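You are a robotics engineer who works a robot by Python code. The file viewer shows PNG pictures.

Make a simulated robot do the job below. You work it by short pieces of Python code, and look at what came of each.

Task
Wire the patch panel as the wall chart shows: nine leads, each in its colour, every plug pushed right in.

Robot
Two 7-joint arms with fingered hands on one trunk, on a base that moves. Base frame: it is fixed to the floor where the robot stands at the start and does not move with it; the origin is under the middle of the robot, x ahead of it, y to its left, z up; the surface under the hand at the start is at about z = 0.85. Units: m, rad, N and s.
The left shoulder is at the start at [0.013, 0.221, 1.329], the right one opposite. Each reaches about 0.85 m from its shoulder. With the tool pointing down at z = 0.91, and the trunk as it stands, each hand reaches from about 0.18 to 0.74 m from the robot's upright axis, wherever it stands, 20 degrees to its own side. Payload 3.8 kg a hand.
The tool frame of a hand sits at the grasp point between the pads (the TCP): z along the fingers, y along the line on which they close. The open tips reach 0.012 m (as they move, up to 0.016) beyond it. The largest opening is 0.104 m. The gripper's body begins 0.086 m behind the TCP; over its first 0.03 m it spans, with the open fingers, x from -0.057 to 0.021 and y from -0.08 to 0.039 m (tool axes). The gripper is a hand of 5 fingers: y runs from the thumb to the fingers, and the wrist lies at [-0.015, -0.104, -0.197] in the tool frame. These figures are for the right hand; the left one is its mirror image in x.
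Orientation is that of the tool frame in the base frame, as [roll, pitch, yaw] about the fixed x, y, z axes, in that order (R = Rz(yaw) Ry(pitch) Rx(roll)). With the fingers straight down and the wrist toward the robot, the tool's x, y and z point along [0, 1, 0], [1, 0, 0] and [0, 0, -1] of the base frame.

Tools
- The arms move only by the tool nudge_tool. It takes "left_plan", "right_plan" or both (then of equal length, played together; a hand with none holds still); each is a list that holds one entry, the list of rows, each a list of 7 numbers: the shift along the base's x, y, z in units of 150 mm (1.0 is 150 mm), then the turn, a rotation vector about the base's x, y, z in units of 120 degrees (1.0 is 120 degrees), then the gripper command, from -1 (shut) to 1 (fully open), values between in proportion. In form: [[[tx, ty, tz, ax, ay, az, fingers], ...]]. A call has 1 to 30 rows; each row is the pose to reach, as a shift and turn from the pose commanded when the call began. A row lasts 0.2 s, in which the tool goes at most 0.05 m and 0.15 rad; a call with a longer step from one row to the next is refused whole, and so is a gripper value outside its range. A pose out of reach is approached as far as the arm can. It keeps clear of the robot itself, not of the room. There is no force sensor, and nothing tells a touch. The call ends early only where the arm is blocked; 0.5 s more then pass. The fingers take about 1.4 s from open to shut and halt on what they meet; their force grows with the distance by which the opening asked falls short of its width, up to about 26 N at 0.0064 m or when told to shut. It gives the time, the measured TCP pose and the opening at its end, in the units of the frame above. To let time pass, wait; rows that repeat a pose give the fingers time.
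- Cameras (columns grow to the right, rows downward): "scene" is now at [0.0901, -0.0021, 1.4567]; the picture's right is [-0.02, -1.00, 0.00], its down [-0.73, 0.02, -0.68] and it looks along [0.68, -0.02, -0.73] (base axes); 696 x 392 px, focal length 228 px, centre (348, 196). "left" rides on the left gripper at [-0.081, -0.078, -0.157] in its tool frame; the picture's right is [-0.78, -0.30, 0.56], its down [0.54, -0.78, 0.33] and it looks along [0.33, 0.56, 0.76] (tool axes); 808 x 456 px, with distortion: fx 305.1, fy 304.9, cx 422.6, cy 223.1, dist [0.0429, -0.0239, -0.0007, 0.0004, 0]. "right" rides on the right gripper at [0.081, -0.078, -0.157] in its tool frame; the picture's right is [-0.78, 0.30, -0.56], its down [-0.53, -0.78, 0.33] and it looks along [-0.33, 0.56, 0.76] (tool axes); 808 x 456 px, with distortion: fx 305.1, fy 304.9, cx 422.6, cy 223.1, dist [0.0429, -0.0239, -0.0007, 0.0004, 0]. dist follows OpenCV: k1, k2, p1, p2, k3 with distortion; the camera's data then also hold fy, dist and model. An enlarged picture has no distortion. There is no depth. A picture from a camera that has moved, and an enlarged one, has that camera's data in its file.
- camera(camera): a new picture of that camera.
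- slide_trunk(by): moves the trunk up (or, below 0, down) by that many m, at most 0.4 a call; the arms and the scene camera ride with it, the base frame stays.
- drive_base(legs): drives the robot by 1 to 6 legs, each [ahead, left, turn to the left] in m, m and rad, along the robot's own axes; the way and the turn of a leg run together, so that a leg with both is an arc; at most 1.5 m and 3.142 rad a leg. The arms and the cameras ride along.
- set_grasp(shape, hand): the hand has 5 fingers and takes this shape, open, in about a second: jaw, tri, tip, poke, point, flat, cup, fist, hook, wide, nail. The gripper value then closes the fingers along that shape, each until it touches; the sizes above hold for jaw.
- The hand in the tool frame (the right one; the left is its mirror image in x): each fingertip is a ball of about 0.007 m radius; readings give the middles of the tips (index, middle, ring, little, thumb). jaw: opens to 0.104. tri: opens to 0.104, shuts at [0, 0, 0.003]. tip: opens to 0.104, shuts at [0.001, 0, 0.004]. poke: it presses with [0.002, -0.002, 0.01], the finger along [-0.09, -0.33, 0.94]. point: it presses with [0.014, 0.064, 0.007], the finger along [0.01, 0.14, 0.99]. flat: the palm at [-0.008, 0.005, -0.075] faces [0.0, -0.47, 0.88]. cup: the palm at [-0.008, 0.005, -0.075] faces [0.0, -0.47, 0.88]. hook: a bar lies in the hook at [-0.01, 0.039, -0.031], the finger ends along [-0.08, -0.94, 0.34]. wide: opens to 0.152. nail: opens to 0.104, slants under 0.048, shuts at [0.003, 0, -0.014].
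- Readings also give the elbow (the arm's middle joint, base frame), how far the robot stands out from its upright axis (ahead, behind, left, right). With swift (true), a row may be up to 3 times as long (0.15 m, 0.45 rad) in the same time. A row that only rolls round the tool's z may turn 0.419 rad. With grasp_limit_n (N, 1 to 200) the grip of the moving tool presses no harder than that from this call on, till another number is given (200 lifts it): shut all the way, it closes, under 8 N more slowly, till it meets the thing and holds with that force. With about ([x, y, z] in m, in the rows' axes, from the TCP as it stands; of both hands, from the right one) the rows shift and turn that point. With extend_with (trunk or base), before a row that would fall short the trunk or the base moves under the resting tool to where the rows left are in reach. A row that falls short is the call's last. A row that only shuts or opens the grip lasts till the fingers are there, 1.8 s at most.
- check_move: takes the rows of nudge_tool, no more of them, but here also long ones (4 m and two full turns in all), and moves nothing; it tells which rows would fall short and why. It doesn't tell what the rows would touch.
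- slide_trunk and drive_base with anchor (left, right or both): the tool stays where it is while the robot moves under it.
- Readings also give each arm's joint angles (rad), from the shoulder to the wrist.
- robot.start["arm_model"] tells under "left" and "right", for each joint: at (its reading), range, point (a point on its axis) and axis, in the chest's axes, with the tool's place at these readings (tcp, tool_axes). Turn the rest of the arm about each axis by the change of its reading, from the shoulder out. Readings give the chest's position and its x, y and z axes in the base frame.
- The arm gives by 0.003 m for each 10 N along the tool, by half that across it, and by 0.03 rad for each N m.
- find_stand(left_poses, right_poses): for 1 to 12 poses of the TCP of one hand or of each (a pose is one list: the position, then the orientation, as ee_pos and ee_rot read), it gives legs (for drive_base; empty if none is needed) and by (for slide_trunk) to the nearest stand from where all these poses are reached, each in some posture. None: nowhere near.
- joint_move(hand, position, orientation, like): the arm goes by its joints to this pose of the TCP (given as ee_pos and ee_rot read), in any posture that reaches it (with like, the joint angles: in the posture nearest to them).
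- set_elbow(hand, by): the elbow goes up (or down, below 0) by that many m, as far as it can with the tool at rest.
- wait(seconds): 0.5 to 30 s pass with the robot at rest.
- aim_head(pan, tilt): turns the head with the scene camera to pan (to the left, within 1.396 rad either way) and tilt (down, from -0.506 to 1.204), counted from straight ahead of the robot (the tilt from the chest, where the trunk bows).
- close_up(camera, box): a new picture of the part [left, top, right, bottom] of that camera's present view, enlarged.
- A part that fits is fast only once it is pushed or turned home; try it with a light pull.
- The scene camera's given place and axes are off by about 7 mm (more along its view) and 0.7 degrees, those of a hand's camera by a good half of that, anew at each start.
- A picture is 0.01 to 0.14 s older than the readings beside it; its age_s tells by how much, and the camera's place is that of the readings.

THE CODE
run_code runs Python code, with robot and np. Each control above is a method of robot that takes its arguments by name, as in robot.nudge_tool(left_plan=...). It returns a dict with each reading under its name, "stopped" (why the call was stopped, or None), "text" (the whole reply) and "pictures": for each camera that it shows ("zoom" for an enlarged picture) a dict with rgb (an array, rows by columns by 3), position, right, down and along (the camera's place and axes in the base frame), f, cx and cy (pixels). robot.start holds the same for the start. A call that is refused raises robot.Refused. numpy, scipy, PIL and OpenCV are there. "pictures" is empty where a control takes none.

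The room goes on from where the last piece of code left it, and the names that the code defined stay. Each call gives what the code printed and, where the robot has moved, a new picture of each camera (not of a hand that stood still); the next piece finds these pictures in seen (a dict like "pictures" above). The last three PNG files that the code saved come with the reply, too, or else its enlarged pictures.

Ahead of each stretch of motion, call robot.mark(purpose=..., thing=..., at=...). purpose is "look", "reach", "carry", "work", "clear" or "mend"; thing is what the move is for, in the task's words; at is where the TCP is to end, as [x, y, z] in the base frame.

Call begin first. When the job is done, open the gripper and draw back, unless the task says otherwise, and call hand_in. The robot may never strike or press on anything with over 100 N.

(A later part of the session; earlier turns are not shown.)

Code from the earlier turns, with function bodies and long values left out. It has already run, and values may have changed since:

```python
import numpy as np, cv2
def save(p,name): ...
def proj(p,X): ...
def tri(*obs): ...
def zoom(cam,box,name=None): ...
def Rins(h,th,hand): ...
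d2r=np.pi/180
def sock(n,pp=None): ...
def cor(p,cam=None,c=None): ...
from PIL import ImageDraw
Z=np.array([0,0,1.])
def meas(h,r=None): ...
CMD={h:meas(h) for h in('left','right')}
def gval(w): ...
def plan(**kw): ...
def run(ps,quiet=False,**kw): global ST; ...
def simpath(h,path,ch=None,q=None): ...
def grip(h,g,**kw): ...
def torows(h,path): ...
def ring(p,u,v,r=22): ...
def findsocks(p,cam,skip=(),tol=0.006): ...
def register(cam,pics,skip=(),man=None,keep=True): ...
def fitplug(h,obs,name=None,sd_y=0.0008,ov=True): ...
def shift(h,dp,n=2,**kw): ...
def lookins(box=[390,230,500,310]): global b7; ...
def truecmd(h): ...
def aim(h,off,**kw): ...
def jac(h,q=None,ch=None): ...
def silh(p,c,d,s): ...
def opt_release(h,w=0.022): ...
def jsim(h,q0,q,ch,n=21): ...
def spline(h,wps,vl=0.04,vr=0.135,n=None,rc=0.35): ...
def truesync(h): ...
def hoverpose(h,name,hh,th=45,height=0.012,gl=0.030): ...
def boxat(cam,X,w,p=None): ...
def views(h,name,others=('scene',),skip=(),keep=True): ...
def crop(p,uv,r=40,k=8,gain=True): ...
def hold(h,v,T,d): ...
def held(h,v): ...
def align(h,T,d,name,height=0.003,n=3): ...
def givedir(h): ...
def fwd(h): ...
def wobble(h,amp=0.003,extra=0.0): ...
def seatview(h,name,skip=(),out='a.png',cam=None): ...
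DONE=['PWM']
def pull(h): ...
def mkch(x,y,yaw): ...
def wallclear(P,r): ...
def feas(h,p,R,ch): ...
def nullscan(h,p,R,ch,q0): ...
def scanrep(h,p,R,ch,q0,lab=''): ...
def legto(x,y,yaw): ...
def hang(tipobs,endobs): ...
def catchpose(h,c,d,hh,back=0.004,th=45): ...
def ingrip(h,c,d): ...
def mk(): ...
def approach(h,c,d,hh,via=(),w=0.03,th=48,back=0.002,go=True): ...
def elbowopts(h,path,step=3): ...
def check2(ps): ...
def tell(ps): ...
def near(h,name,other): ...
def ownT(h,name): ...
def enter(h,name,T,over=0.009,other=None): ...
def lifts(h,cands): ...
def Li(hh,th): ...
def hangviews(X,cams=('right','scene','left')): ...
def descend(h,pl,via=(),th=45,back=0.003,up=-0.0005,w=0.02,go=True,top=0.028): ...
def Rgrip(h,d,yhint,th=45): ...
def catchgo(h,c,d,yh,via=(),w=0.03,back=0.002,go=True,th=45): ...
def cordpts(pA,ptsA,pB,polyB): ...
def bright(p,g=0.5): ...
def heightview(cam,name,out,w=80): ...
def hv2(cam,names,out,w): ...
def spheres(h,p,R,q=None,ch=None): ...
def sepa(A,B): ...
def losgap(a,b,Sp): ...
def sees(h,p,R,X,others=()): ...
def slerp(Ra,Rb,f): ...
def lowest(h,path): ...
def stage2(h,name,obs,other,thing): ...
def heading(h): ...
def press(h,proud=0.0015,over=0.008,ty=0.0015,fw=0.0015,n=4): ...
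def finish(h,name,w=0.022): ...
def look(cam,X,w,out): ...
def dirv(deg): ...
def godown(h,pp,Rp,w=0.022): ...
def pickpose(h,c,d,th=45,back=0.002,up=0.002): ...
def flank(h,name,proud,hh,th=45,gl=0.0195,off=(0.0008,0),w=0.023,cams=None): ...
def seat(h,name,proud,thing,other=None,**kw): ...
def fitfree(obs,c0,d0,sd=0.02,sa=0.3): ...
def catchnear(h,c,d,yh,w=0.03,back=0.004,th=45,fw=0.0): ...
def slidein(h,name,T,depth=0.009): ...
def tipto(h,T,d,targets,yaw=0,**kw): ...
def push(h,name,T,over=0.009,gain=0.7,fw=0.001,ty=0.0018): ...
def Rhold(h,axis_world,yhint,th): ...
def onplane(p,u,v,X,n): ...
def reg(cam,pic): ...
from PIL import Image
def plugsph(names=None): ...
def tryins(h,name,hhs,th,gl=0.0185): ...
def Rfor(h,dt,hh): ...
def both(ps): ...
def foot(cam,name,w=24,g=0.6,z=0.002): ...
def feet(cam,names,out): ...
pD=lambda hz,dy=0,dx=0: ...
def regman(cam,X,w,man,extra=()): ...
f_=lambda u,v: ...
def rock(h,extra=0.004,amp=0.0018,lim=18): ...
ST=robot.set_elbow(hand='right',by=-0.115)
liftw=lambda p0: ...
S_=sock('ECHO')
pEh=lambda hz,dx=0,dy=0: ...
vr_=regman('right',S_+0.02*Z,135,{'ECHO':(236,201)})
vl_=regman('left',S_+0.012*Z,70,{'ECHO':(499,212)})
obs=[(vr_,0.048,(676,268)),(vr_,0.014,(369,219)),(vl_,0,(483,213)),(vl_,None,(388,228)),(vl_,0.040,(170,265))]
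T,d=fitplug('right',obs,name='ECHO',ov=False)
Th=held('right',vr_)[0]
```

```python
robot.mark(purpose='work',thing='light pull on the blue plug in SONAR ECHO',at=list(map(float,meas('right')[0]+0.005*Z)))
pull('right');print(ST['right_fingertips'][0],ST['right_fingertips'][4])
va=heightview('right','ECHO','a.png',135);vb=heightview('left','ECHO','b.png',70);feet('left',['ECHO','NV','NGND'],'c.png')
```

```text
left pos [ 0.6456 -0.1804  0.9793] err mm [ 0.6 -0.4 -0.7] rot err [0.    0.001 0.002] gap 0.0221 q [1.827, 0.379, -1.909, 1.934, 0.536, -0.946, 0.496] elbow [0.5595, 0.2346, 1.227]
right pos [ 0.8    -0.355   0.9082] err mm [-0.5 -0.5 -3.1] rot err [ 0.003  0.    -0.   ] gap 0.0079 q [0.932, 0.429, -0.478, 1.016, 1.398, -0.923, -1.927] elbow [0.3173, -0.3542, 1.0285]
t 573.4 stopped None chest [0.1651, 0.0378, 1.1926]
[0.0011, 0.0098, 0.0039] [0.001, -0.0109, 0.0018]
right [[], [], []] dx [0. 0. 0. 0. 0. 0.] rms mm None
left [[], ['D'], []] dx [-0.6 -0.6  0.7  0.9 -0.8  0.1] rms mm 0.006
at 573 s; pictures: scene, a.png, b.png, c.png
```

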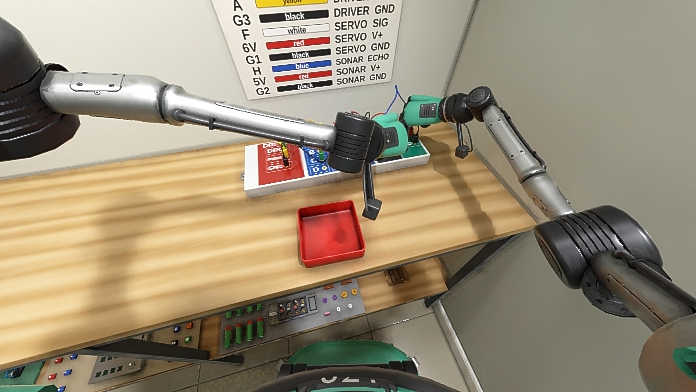

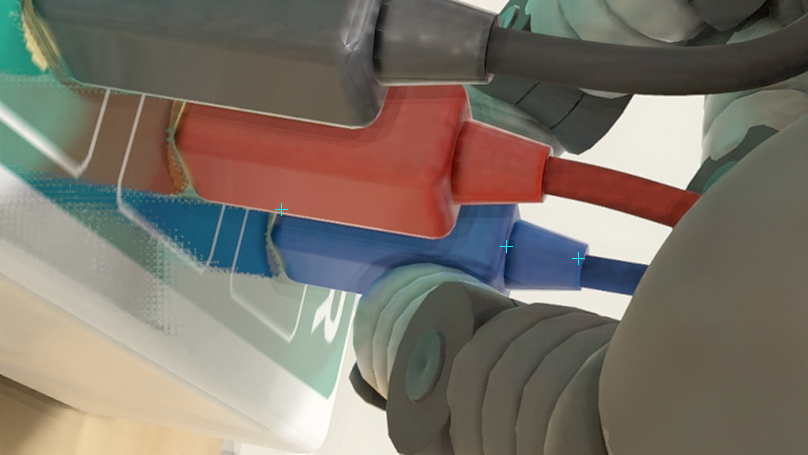

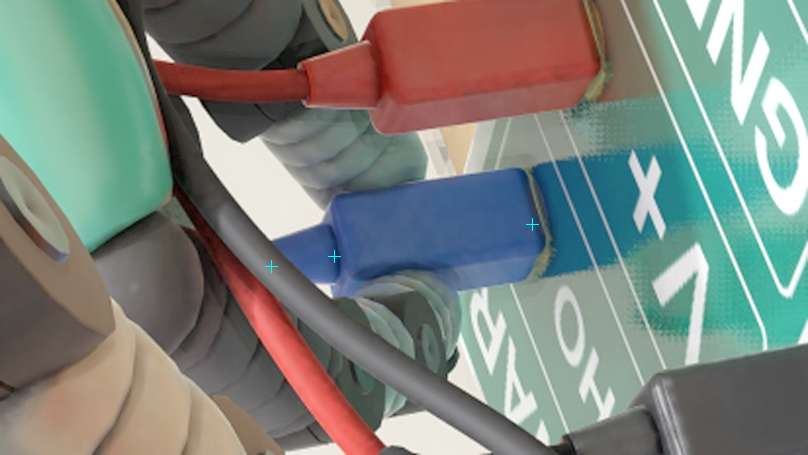

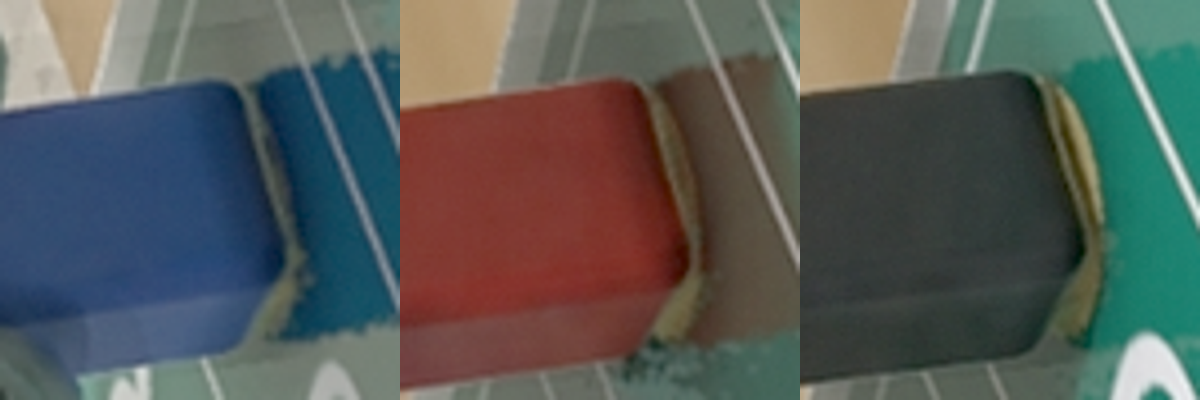

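```python
DONE.append('ECHO')
robot.mark(purpose='clear',thing='blue plug in SONAR ECHO',at=[0.67,-0.30,1.06])
grip('right',gval(0.022),quiet=True,grasp_limit_n=14);truesync('left');truesync('right')
p0,R0=CMD['right']
ps=plan(right=[(p0-0.045*R0[:,2]+0.025*Z,R0,None),([0.72,-0.33,1.03],None,None),([0.67,-0.30,1.06],Rins(-20*d2r,45*d2r,'right'),1.0)],
        left=[([0.60,-0.12,1.02],None,None),([0.575,0.07,1.05],Li(-15,45),1.0)],vl=0.035)
ok=tell(ps);both(ps);print(ok)
```

```text
left hand would fall short: row 6, 7, 8, 9 (row 6: joint 4 at its end (1 is at the shoulder); short by 0.012 m and 0.017 rad; the last pose is in reach with the trunk moved by 0.1 m; with extend_with the robot looks for a place from which the rows are in reach)
right 9 rows | sim err 0.000 clear 0.007 at 8 [ 0.2351 -0.4224  1.0478] end q [ 0.82  0.79 -0.43  1.89  1.23 -1.17 -1.15] elbow [ 0.2351 -0.4224  1.0478]
left 9 rows | sim err 0.045 clear 0.105 at 4 [0.5155 0.3842 1.2481] end q [ 1.03  1.5  -0.84  2.45  1.52 -0.73 -0.86] elbow [0.3973 0.5009 1.1801]
[ 0.793 -0.353  0.923] [ 0.636 -0.168  0.988] dist 0.252 sep 0.143 clr 0.047 [ 0.92  0.46 -0.48  1.08  1.38 -0.94 -1.87]
[ 0.78  -0.35   0.945] [ 0.617 -0.143  1.005] dist 0.270 sep 0.163 clr 0.049 [ 0.89  0.51 -0.48  1.21  1.37 -0.96 -1.78]
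[ 0.766 -0.346  0.967] [ 0.602 -0.116  1.018] dist 0.287 sep 0.183 clr 0.052 [ 0.87  0.56 -0.47  1.32  1.35 -0.99 -1.69]
[ 0.751 -0.341  0.988] [ 0.595 -0.084  1.026] dist 0.303 sep 0.205 clr 0.042 [ 0.86  0.61 -0.46  1.43  1.34 -1.01 -1.61]
[ 0.736 -0.336  1.009] [ 0.591 -0.05   1.031] dist 0.321 sep 0.229 clr 0.033 [ 0.84  0.65 -0.44  1.53  1.34 -1.04 -1.53]
[ 0.719 -0.328  1.027] [ 0.586 -0.015  1.037] dist 0.340 sep 0.250 clr 0.025 [ 0.83  0.69 -0.43  1.63  1.32 -1.06 -1.44]
[ 0.7   -0.318  1.042] [0.582 0.019 1.042] dist 0.357 sep 0.269 clr 0.017 [ 0.82  0.74 -0.42  1.74  1.29 -1.1  -1.33]
[ 0.68  -0.306  1.054] [0.577 0.053 1.047] dist 0.373 sep 0.286 clr 0.010 [ 0.82  0.77 -0.43  1.84  1.24 -1.14 -1.21]
[ 0.67 -0.3   1.06] [0.575 0.07  1.05 ] dist 0.382 sep 0.295 clr 0.007 [ 0.82  0.79 -0.43  1.89  1.23 -1.17 -1.15]
False
at 575 s; pictures: scene, right
```

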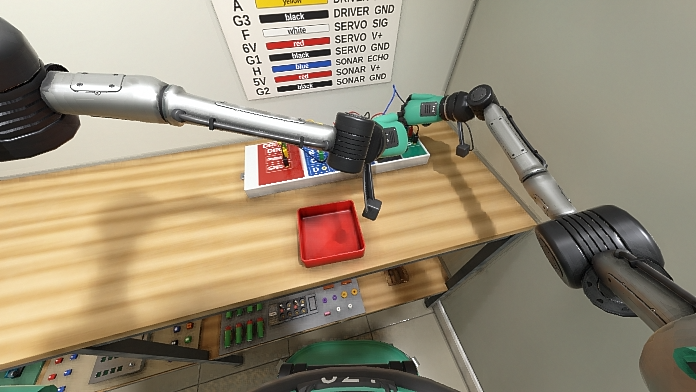

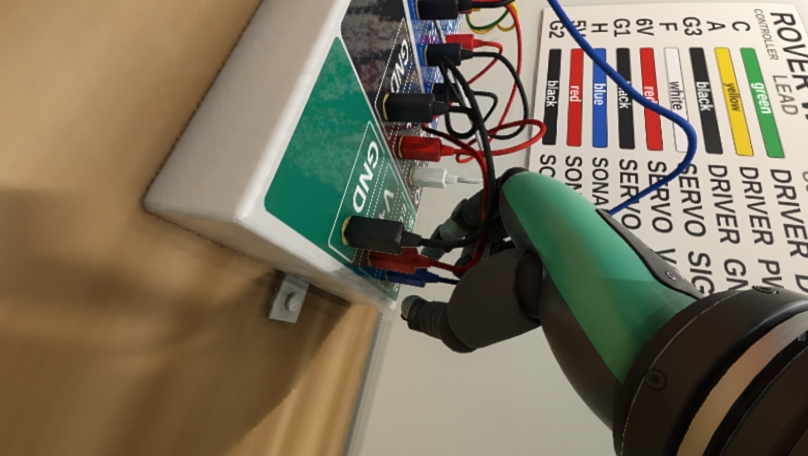

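```python
fs=cor(robot.camera(camera='scene')['pictures']['scene'],'scene');fr=cor(robot.camera(camera='right')['pictures']['right'],'right')
print(tri((fs,395,87),(fr,693,145)))
for x,y,z,hh,th in ((0.70,-0.33,1.03,-20,45),(0.70,-0.33,1.03,-40,45),(0.68,-0.32,1.0,-40,45),(0.68,-0.32,1.02,-45,60),(0.68,-0.32,1.02,-30,65),(0.69,-0.33,1.08,-40,65),(0.70,-0.33,1.10,-30,75)):
    Rf=Rins(hh*d2r,th*d2r,'right')
    path=spline('right',[(p0-0.045*R0[:,2]+0.025*Z,R0,None),([0.745,-0.34,1.0],None,None),([x,y,z],Rf,1.0)],vl=0.035);o=simpath('right',path)
    print(x,y,z,hh,th,'err %.3f clr %.3f'%(max(a[1] for a in o),min(a[2] for a in o)),o[-1][3].round(3),'low %.3f'%min(s[2]-s[3] for s in spheres('right',np.array([x,y,z]),Rf)))
for x,y,z,hh in ((0.63,0.05,1.04,-15),(0.63,0.05,1.04,-35),(0.62,0.03,1.03,-30),(0.64,0.10,1.04,-40)):
    path=spline('left',[([0.615,-0.13,1.015],None,None),([x,y,z],Li(hh,45),1.0)],vl=0.035);o=simpath('left',path)
    print(x,y,z,hh,'err %.3f clr %.3f'%(max(a[1] for a in o),min(a[2] for a in o)),o[-1][0].round(2))
```

```text
(array([ 0.7627, -0.2721,  1.0452]), [0.0023, 0.0023])
0.7 -0.33 1.03 -20 45 err 0.000 clr 0.015 [ 0.246 -0.415  1.043] low 1.020
0.7 -0.33 1.03 -40 45 err 0.000 clr 0.022 [ 0.25  -0.408  1.035] low 1.020
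0.68 -0.32 1.0 -40 45 err 0.000 clr 0.020 [ 0.225 -0.408  1.021] low 0.990
0.68 -0.32 1.02 -45 60 err 0.000 clr 0.024 [ 0.213 -0.391  0.995] low 1.004
0.68 -0.32 1.02 -30 65 err 0.000 clr 0.017 [ 0.181 -0.407  1.003] low 0.988
0.69 -0.33 1.08 -40 65 err 0.000 clr 0.018 [ 0.223 -0.407  1.019] low 1.048
0.7 -0.33 1.1 -30 75 err 0.000 clr 0.017 [ 0.206 -0.409  1.013] low 1.036
0.63 0.05 1.04 -15 err 0.000 clr 0.115 [ 2.3   1.41 -2.22  2.44  1.27 -0.55 -0.61]
0.63 0.05 1.04 -35 err 0.000 clr 0.115 [ 2.4   1.4  -2.34  2.27  2.12 -0.57 -1.63]
0.62 0.03 1.03 -30 err 0.000 clr 0.112 [ 2.47  1.31 -2.45  2.34  1.86 -0.42 -1.29]
0.64 0.1 1.04 -40 err 0.000 clr 0.112 [ 2.42  1.54 -2.33  2.18  2.28 -0.8  -1.92]
at 575 s; pictures: none, as the robot has not moved
```

```python
Rf=Rins(-25*d2r,50*d2r,'right')
wr=[(p0-0.045*R0[:,2]+0.025*Z,R0,None),([0.735,-0.34,1.005],None,None),([0.67,-0.32,1.02],Rf,1.0),([0.625,-0.29,1.02],Rf,None)]
elbowopts('right',spline('right',wr,vl=0.035),step=1)
```

```text
by 0.036 [ 1.17 -0.33  1.08] 0.045 -> [ 0.2885 -0.1373  0.9432] 0.003 0.0
by 0.028 [ 1.13 -0.31  1.  ] 0.045 -> [ 0.2885 -0.1373  0.9432] 0.003 0.0
by 0.020 [ 1.1  -0.29  0.92] 0.045 -> [ 0.2885 -0.1373  0.9432] 0.003 0.0
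by 0.012 [ 1.06 -0.26  0.84] 0.045 -> [ 0.2885 -0.1373  0.9432] 0.003 0.0
by 0.005 [ 1.03 -0.23  0.76] 0.045 -> [ 0.2885 -0.1373  0.9432] 0.003 0.0
by -0.001 [ 1.   -0.2   0.68] 0.045 -> [ 0.2885 -0.1373  0.9432] 0.003 0.0
by -0.007 [ 0.97 -0.16  0.6 ] 0.045 -> [ 0.2885 -0.1373  0.9432] 0.003 0.0
by -0.012 [ 0.95 -0.13  0.53] 0.045 -> [ 0.2885 -0.1373  0.9432] 0.003 0.0
by -0.017 [ 0.93 -0.09  0.45] 0.045 -> [ 0.2867 -0.141   0.9414] 0.002 0.0
by -0.020 [ 0.91 -0.05  0.37] 0.045 -> [ 0.2755 -0.164   0.9322] -0.001 0.0
by -0.023 [ 0.9 -0.   0.3] 0.045 -> [ 0.2642 -0.188   0.9256] -0.004 0.0
by -0.025 [0.88 0.04 0.22] 0.045 -> [ 0.2527 -0.2129  0.9219] -0.006 0.0
by -0.026 [0.88 0.09 0.14] 0.045 -> [ 0.2413 -0.2383  0.9211] 0.022 0.0
by -0.026 [0.87 0.13 0.07] 0.045 -> [ 0.2301 -0.2642  0.9234] 0.047 0.0
by -0.025 [ 0.87  0.18 -0.01] 0.045 -> [ 0.2191 -0.2902  0.9289] 0.047 0.0
by -0.023 [ 0.87  0.22 -0.08] 0.045 -> [ 0.2085 -0.316   0.9376] 0.047 0.0
by -0.020 [ 0.88  0.27 -0.16] 0.045 -> [ 0.1984 -0.3416  0.9498] 0.047 0.0
by -0.017 [ 0.89  0.31 -0.24] 0.045 -> [ 0.189  -0.3664  0.9656] 0.047 0.0
by -0.012 [ 0.9   0.35 -0.32] 0.045 -> [ 0.1805 -0.39    0.9849] 0.036 0.0
by -0.007 [ 0.92  0.39 -0.4 ] 0.045 -> [ 0.1731 -0.4118  1.0077] 0.014 0.0
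by -0.001 [ 0.93  0.43 -0.48] 0.045 -> [ 0.1673 -0.4308  1.0329] -0.005 0.0
by 0.005 [ 0.96  0.47 -0.56] 0.045 -> [ 0.1632 -0.4459  1.0585] -0.021 0.0
by 0.012 [ 0.98  0.5  -0.64] 0.045 -> [ 0.1608 -0.4568  1.082 ] -0.032 0.0
by 0.019 [ 1.01  0.53 -0.72] 0.045 -> [ 0.1597 -0.464   1.1017] -0.039 0.0
by 0.026 [ 1.04  0.56 -0.8 ] 0.045 -> [ 0.1592 -0.4687  1.1179] -0.044 0.0
by 0.034 [ 1.08  0.59 -0.88] 0.045 -> [ 0.1592 -0.4718  1.1315] -0.047 0.0
by 0.041 [ 1.11  0.61 -0.96] 0.043 -> [ 0.1595 -0.4739  1.1431] -0.049 0.0
by 0.049 [ 1.15  0.63 -1.04] 0.039 -> [ 0.1599 -0.4754  1.1536] -0.051 0.0
by 0.056 [ 1.19  0.64 -1.12] 0.035 -> [ 0.1604 -0.4765  1.1634] -0.052 0.0
by 0.064 [ 1.22  0.66 -1.2 ] 0.033 -> [ 0.1611 -0.4772  1.173 ] -0.052 0.0
by 0.071 [ 1.26  0.67 -1.28] 0.03 -> [ 0.162  -0.4775  1.1828] -0.052 0.0
by 0.078 [ 1.3   0.68 -1.35] 0.028 -> [ 0.1631 -0.4775  1.1936] -0.052 0.0
by 0.085 [ 1.34  0.68 -1.43] 0.027 -> [ 0.1646 -0.477   1.2064] -0.052 0.0
by 0.092 [ 1.38  0.68 -1.5 ] 0.026 -> [ 0.167  -0.4755  1.2223] -0.05 0.0
by 0.099 [ 1.41  0.69 -1.57] 0.025 -> [ 0.1709 -0.4717  1.2447] -0.046 0.0
by 0.105 [ 1.45  0.68 -1.64] 0.025 -> [ 0.1717 -0.4709  1.2486] -0.045 0.0
by 0.111 [ 1.48  0.68 -1.7 ] 0.025 -> [ 0.1717 -0.4709  1.2488] -0.045 0.0
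by 0.118 [ 1.52  0.68 -1.77] 0.026 -> [ 0.1717 -0.4709  1.2485] -0.045 0.0
at 575 s; pictures: none, as the robot has not moved
```

```python
ps=plan(right=[(p0-0.045*R0[:,2]+0.025*Z,R0,None),([0.742,-0.34,1.0],None,None)],left=[([0.62,-0.12,1.015],None,None),([0.625,0.04,1.035],Li(-22,45),1.0)],vl=0.035)
if tell(ps):
    run(ps)
    robot.mark(purpose='clear',thing='patch panel',at=[0.625,-0.29,1.02])
    ST=robot.set_elbow(hand='right',by=-0.035);truesync('right');truesync('left');print(ST['right_elbow'])
    ps=plan(right=[([0.68,-0.325,1.02],Rf,1.0),([0.625,-0.29,1.02],Rf,None)],vl=0.035)
    if tell(ps): run(ps)
```

```text
every row is in reach
right 8 rows | sim err 0.000 clear 0.036 at 7 [ 0.2673 -0.3951  1.0314] end q [ 0.85  0.64 -0.44  1.49  1.34 -1.03 -1.57] elbow [ 0.2673 -0.3951  1.0314]
left 8 rows | sim err 0.000 clear 0.111 at 3 [0.5288 0.3581 1.2499] end q [ 2.39  1.38 -2.33  2.4   1.5  -0.47 -0.89] elbow [0.4191 0.4867 1.2264]
left pos [0.6235 0.038  1.0322] err mm [-1.5 -2.  -2.8] rot err [0.006 0.001 0.005] gap 0.0948 q [2.22, 1.398, -2.157, 2.405, 1.466, -0.517, -0.866] elbow [0.4185, 0.4888, 1.2141]
right pos [ 0.7434 -0.3409  0.9973] err mm [ 1.4 -0.9 -2.7] rot err [ 0.002 -0.004 -0.003] gap 0.0215 q [0.855, 0.641, -0.454, 1.482, 1.347, -1.018, -1.567] elbow [0.2679, -0.3976, 1.0312]
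t 576.8 stopped None chest [0.1653, 0.0373, 1.1929]
[0.2841, -0.3548, 1.0025]
every row is in reach
right 5 rows | sim err 0.000 clear 0.060 at 3 [ 0.1989 -0.3676  0.9697] end q [ 0.4   0.59 -0.13  2.16  0.9  -1.23 -1.19] elbow [ 0.1884 -0.3669  0.9666]
left pos [0.6233 0.0385 1.0322] err mm [-1.6 -1.2 -2.8] rot err [0.006 0.001 0.004] gap 0.0948 q [2.215, 1.395, -2.161, 2.403, 1.459, -0.51, -0.864] elbow [0.4191, 0.4836, 1.2145]
right pos [ 0.6225 -0.2872  1.0199] err mm [-2.5  2.8 -0.1] rot err [-0.    -0.008 -0.01 ] gap 0.0983 q [0.384, 0.553, -0.112, 2.176, 0.874, -1.244, -1.194] elbow [0.189, -0.3602, 0.9577]
t 580.0 stopped None chest [0.1643, 0.0372, 1.1957]
at 580 s; pictures: scene, right, left
```

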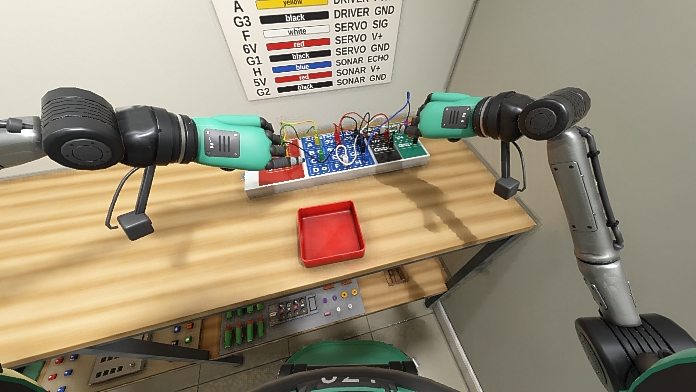

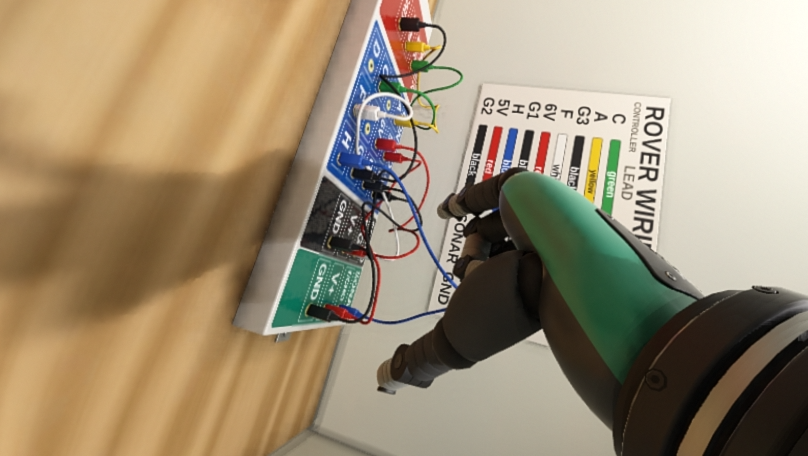

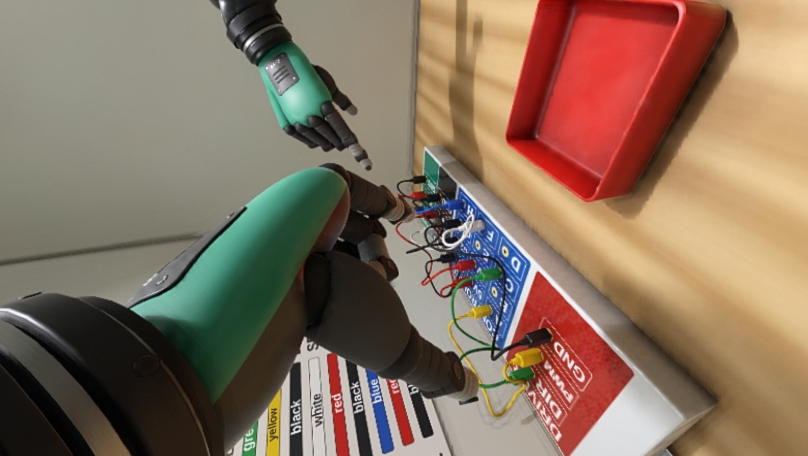

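```python
a=zoom('scene',[290,105,430,190]);Image.fromarray(a['rgb']).resize((1392,int(1392*a['rgb'].shape[0]/a['rgb'].shape[1])),Image.LANCZOS).save('a.png')
b=zoom('scene',[205,0,415,110]);save(b,'b.png')
im=Image.new('RGB',(456*2,808*2))
t1=zoom('right',[270,0,490,190]);t2=zoom('right',[270,150,490,340])
A_=[Image.fromarray(bright(t,.75)['rgb']).rotate(90,expand=True) for t in(t1,t2)]
im=Image.new('RGB',(sum(x.width for x in A_),A_[0].height));im.paste(A_[0],(0,0));im.paste(A_[1],(A_[0].width,0));im=im.resize((int(im.width*1.4),int(im.height*1.4)),Image.LANCZOS);im.save('c.png')
```

```text
at 584 s; pictures: a.png, b.png, c.png
```

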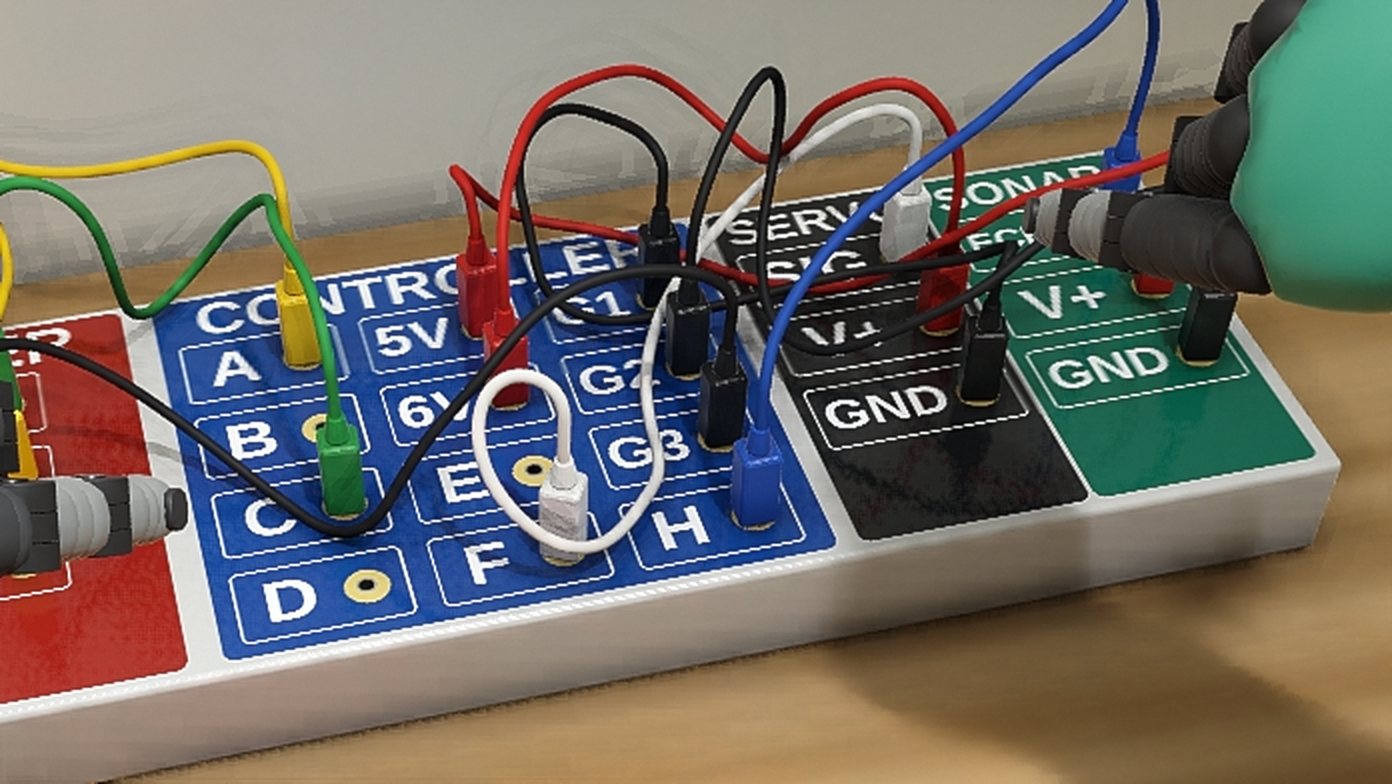

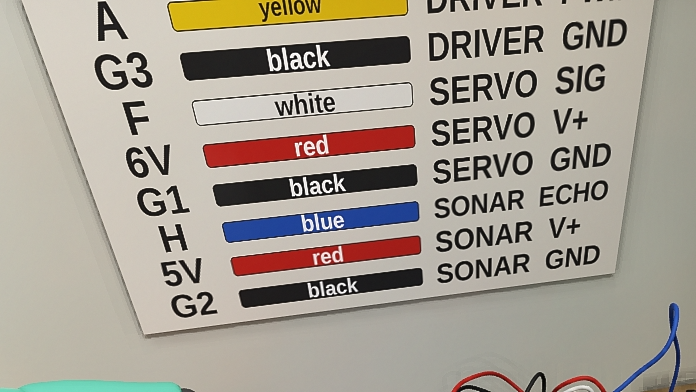

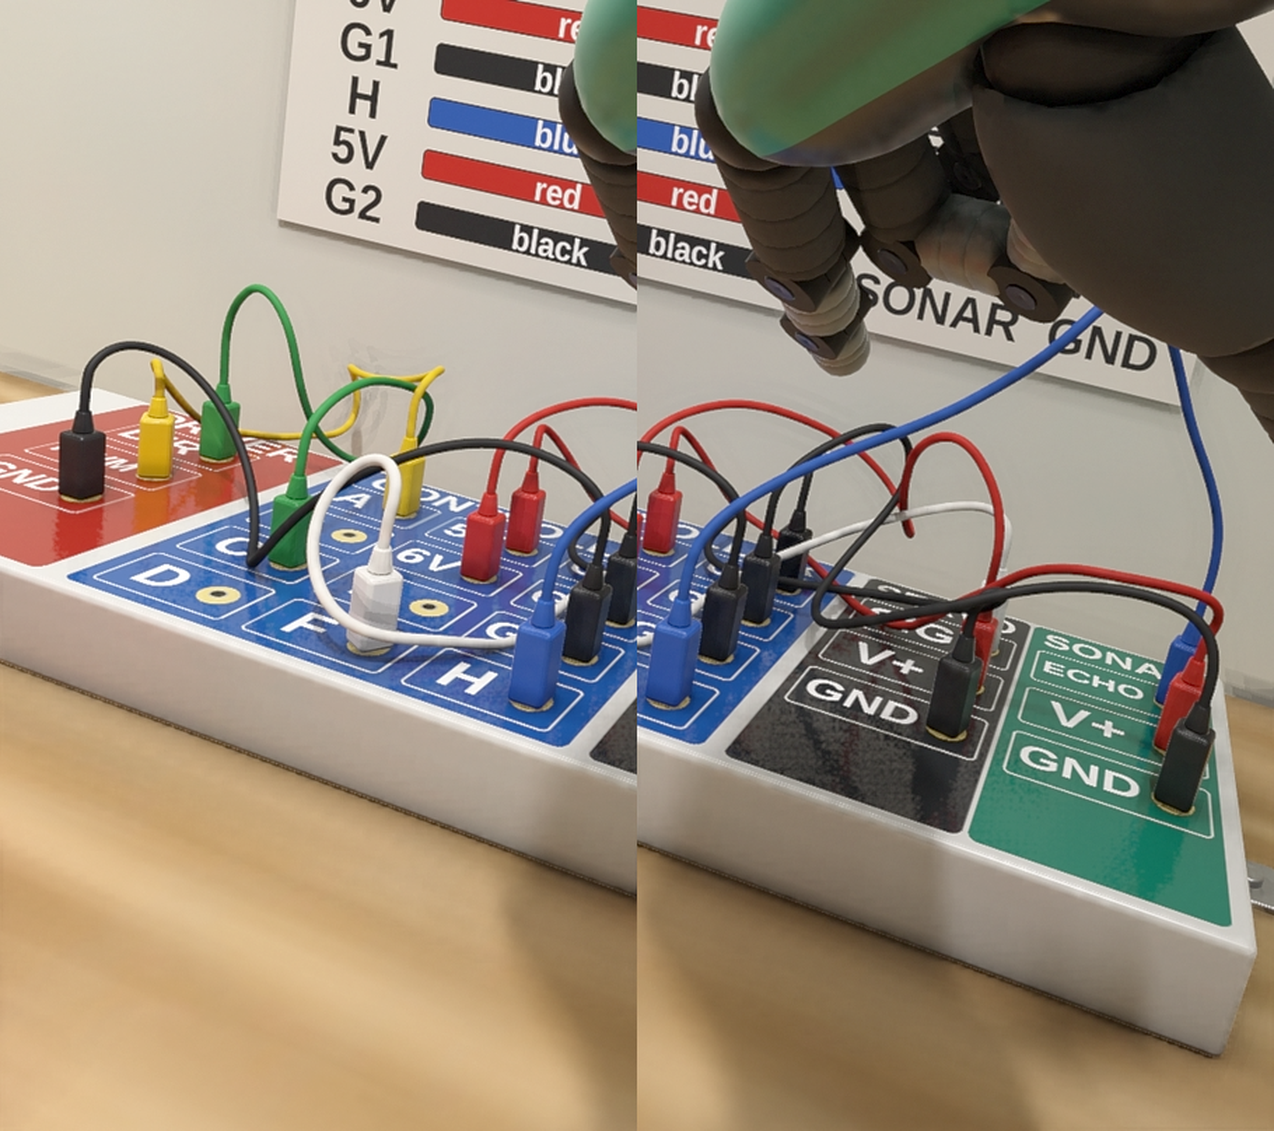

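```python
def footimg(cam,name,full):
    X=sock(name)+0.012*Z;u,v=proj(cor(full,cam),X)
    if not(0<u<808 and 0<v<456): return Image.new('RGB',(260,260))
    z=cor(zoom(cam,boxat(cam,X,135,full)),cam);r=0.026/((X-z['position'])@z['along'])*z['f'];u,v=proj(z,X)
    im=Image.fromarray(bright(z,.65)['rgb']).crop((int(u-r),int(v-r),int(u+r),int(v+r))).resize((260,260),Image.BICUBIC).rotate(90 if cam=='right' else -90)
    ImageDraw.Draw(im).text((4,4),name,fill=(255,0,255));return im
names=['DIR','PWM','DGND','A','C','F','V5','V6','G1','G2','G3','H','SIG','SV','SGND','ECHO','NV','NGND']
for cam,o in(('left','a.png'),('right','b.png')):
    full=robot.camera(camera=cam)['pictures'][cam];sheet=Image.new('RGB',(260*6,260*3))
    for i,n in enumerate(names): sheet.paste(footimg(cam,n,full),(260*(i%6),260*(i//6)))
    sheet.save(o)
```

```text
at 595 s; pictures: a.png, b.png
```

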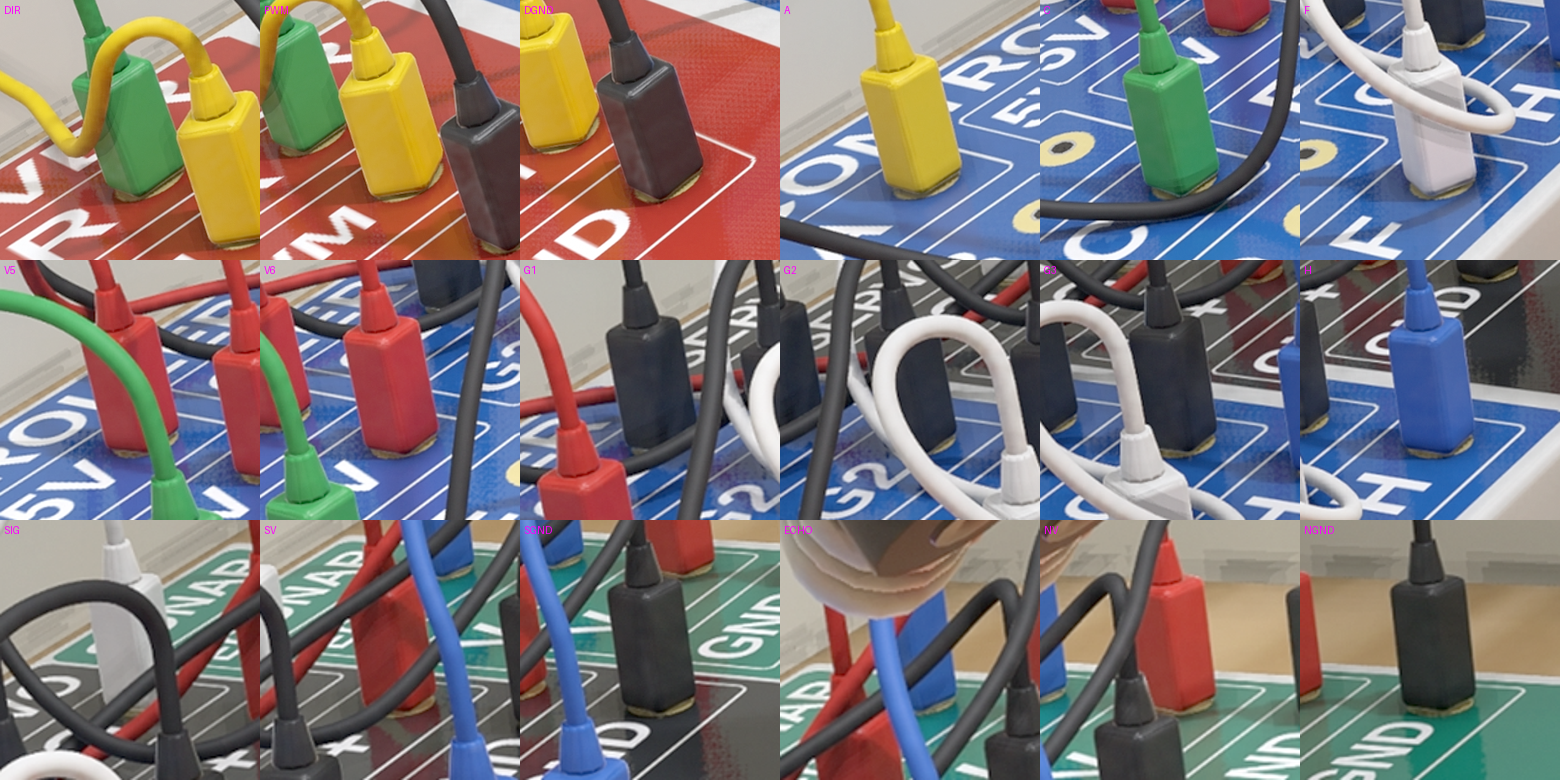

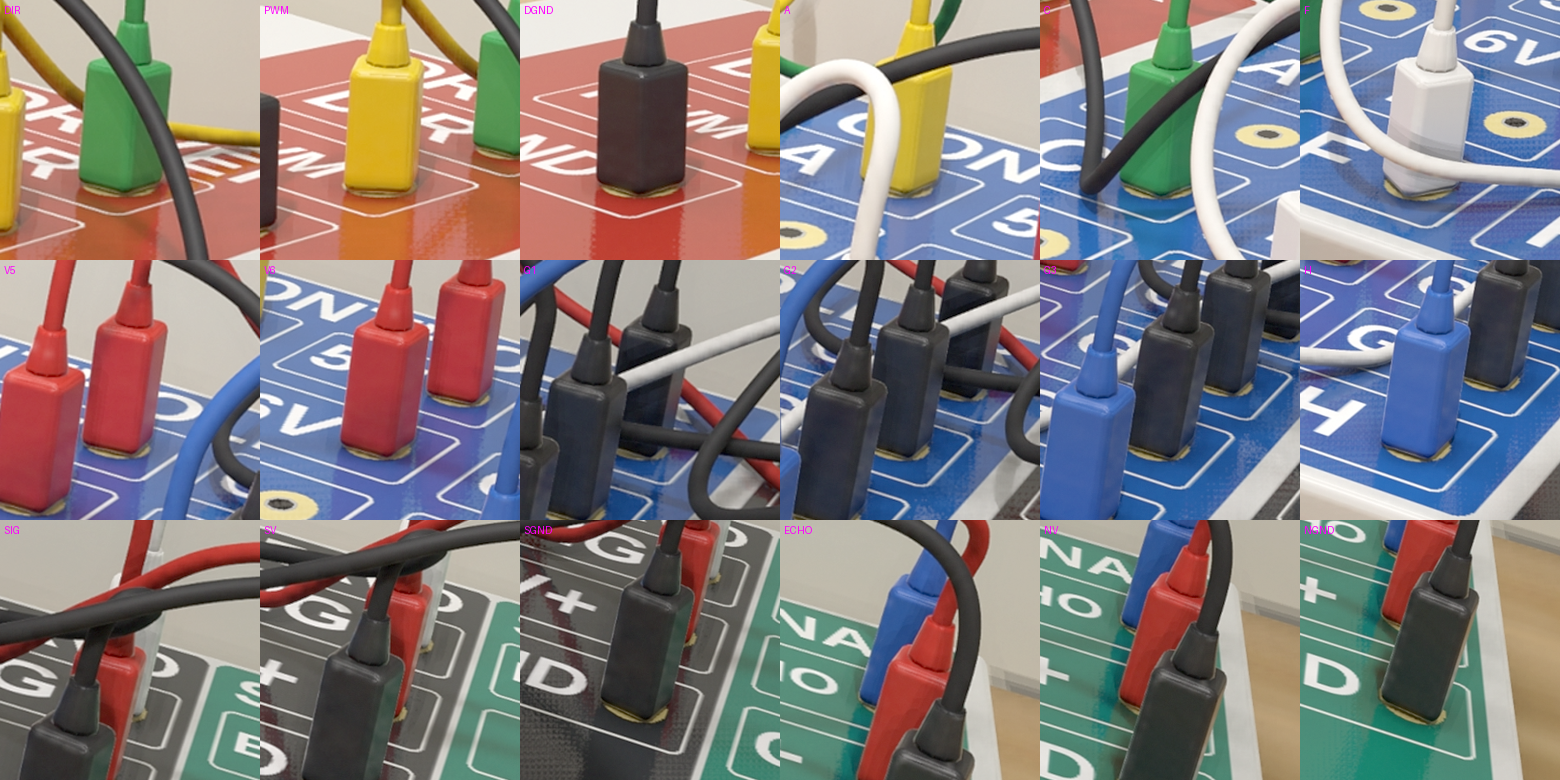

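Request:
hand_in()

```text
Handed in.
```

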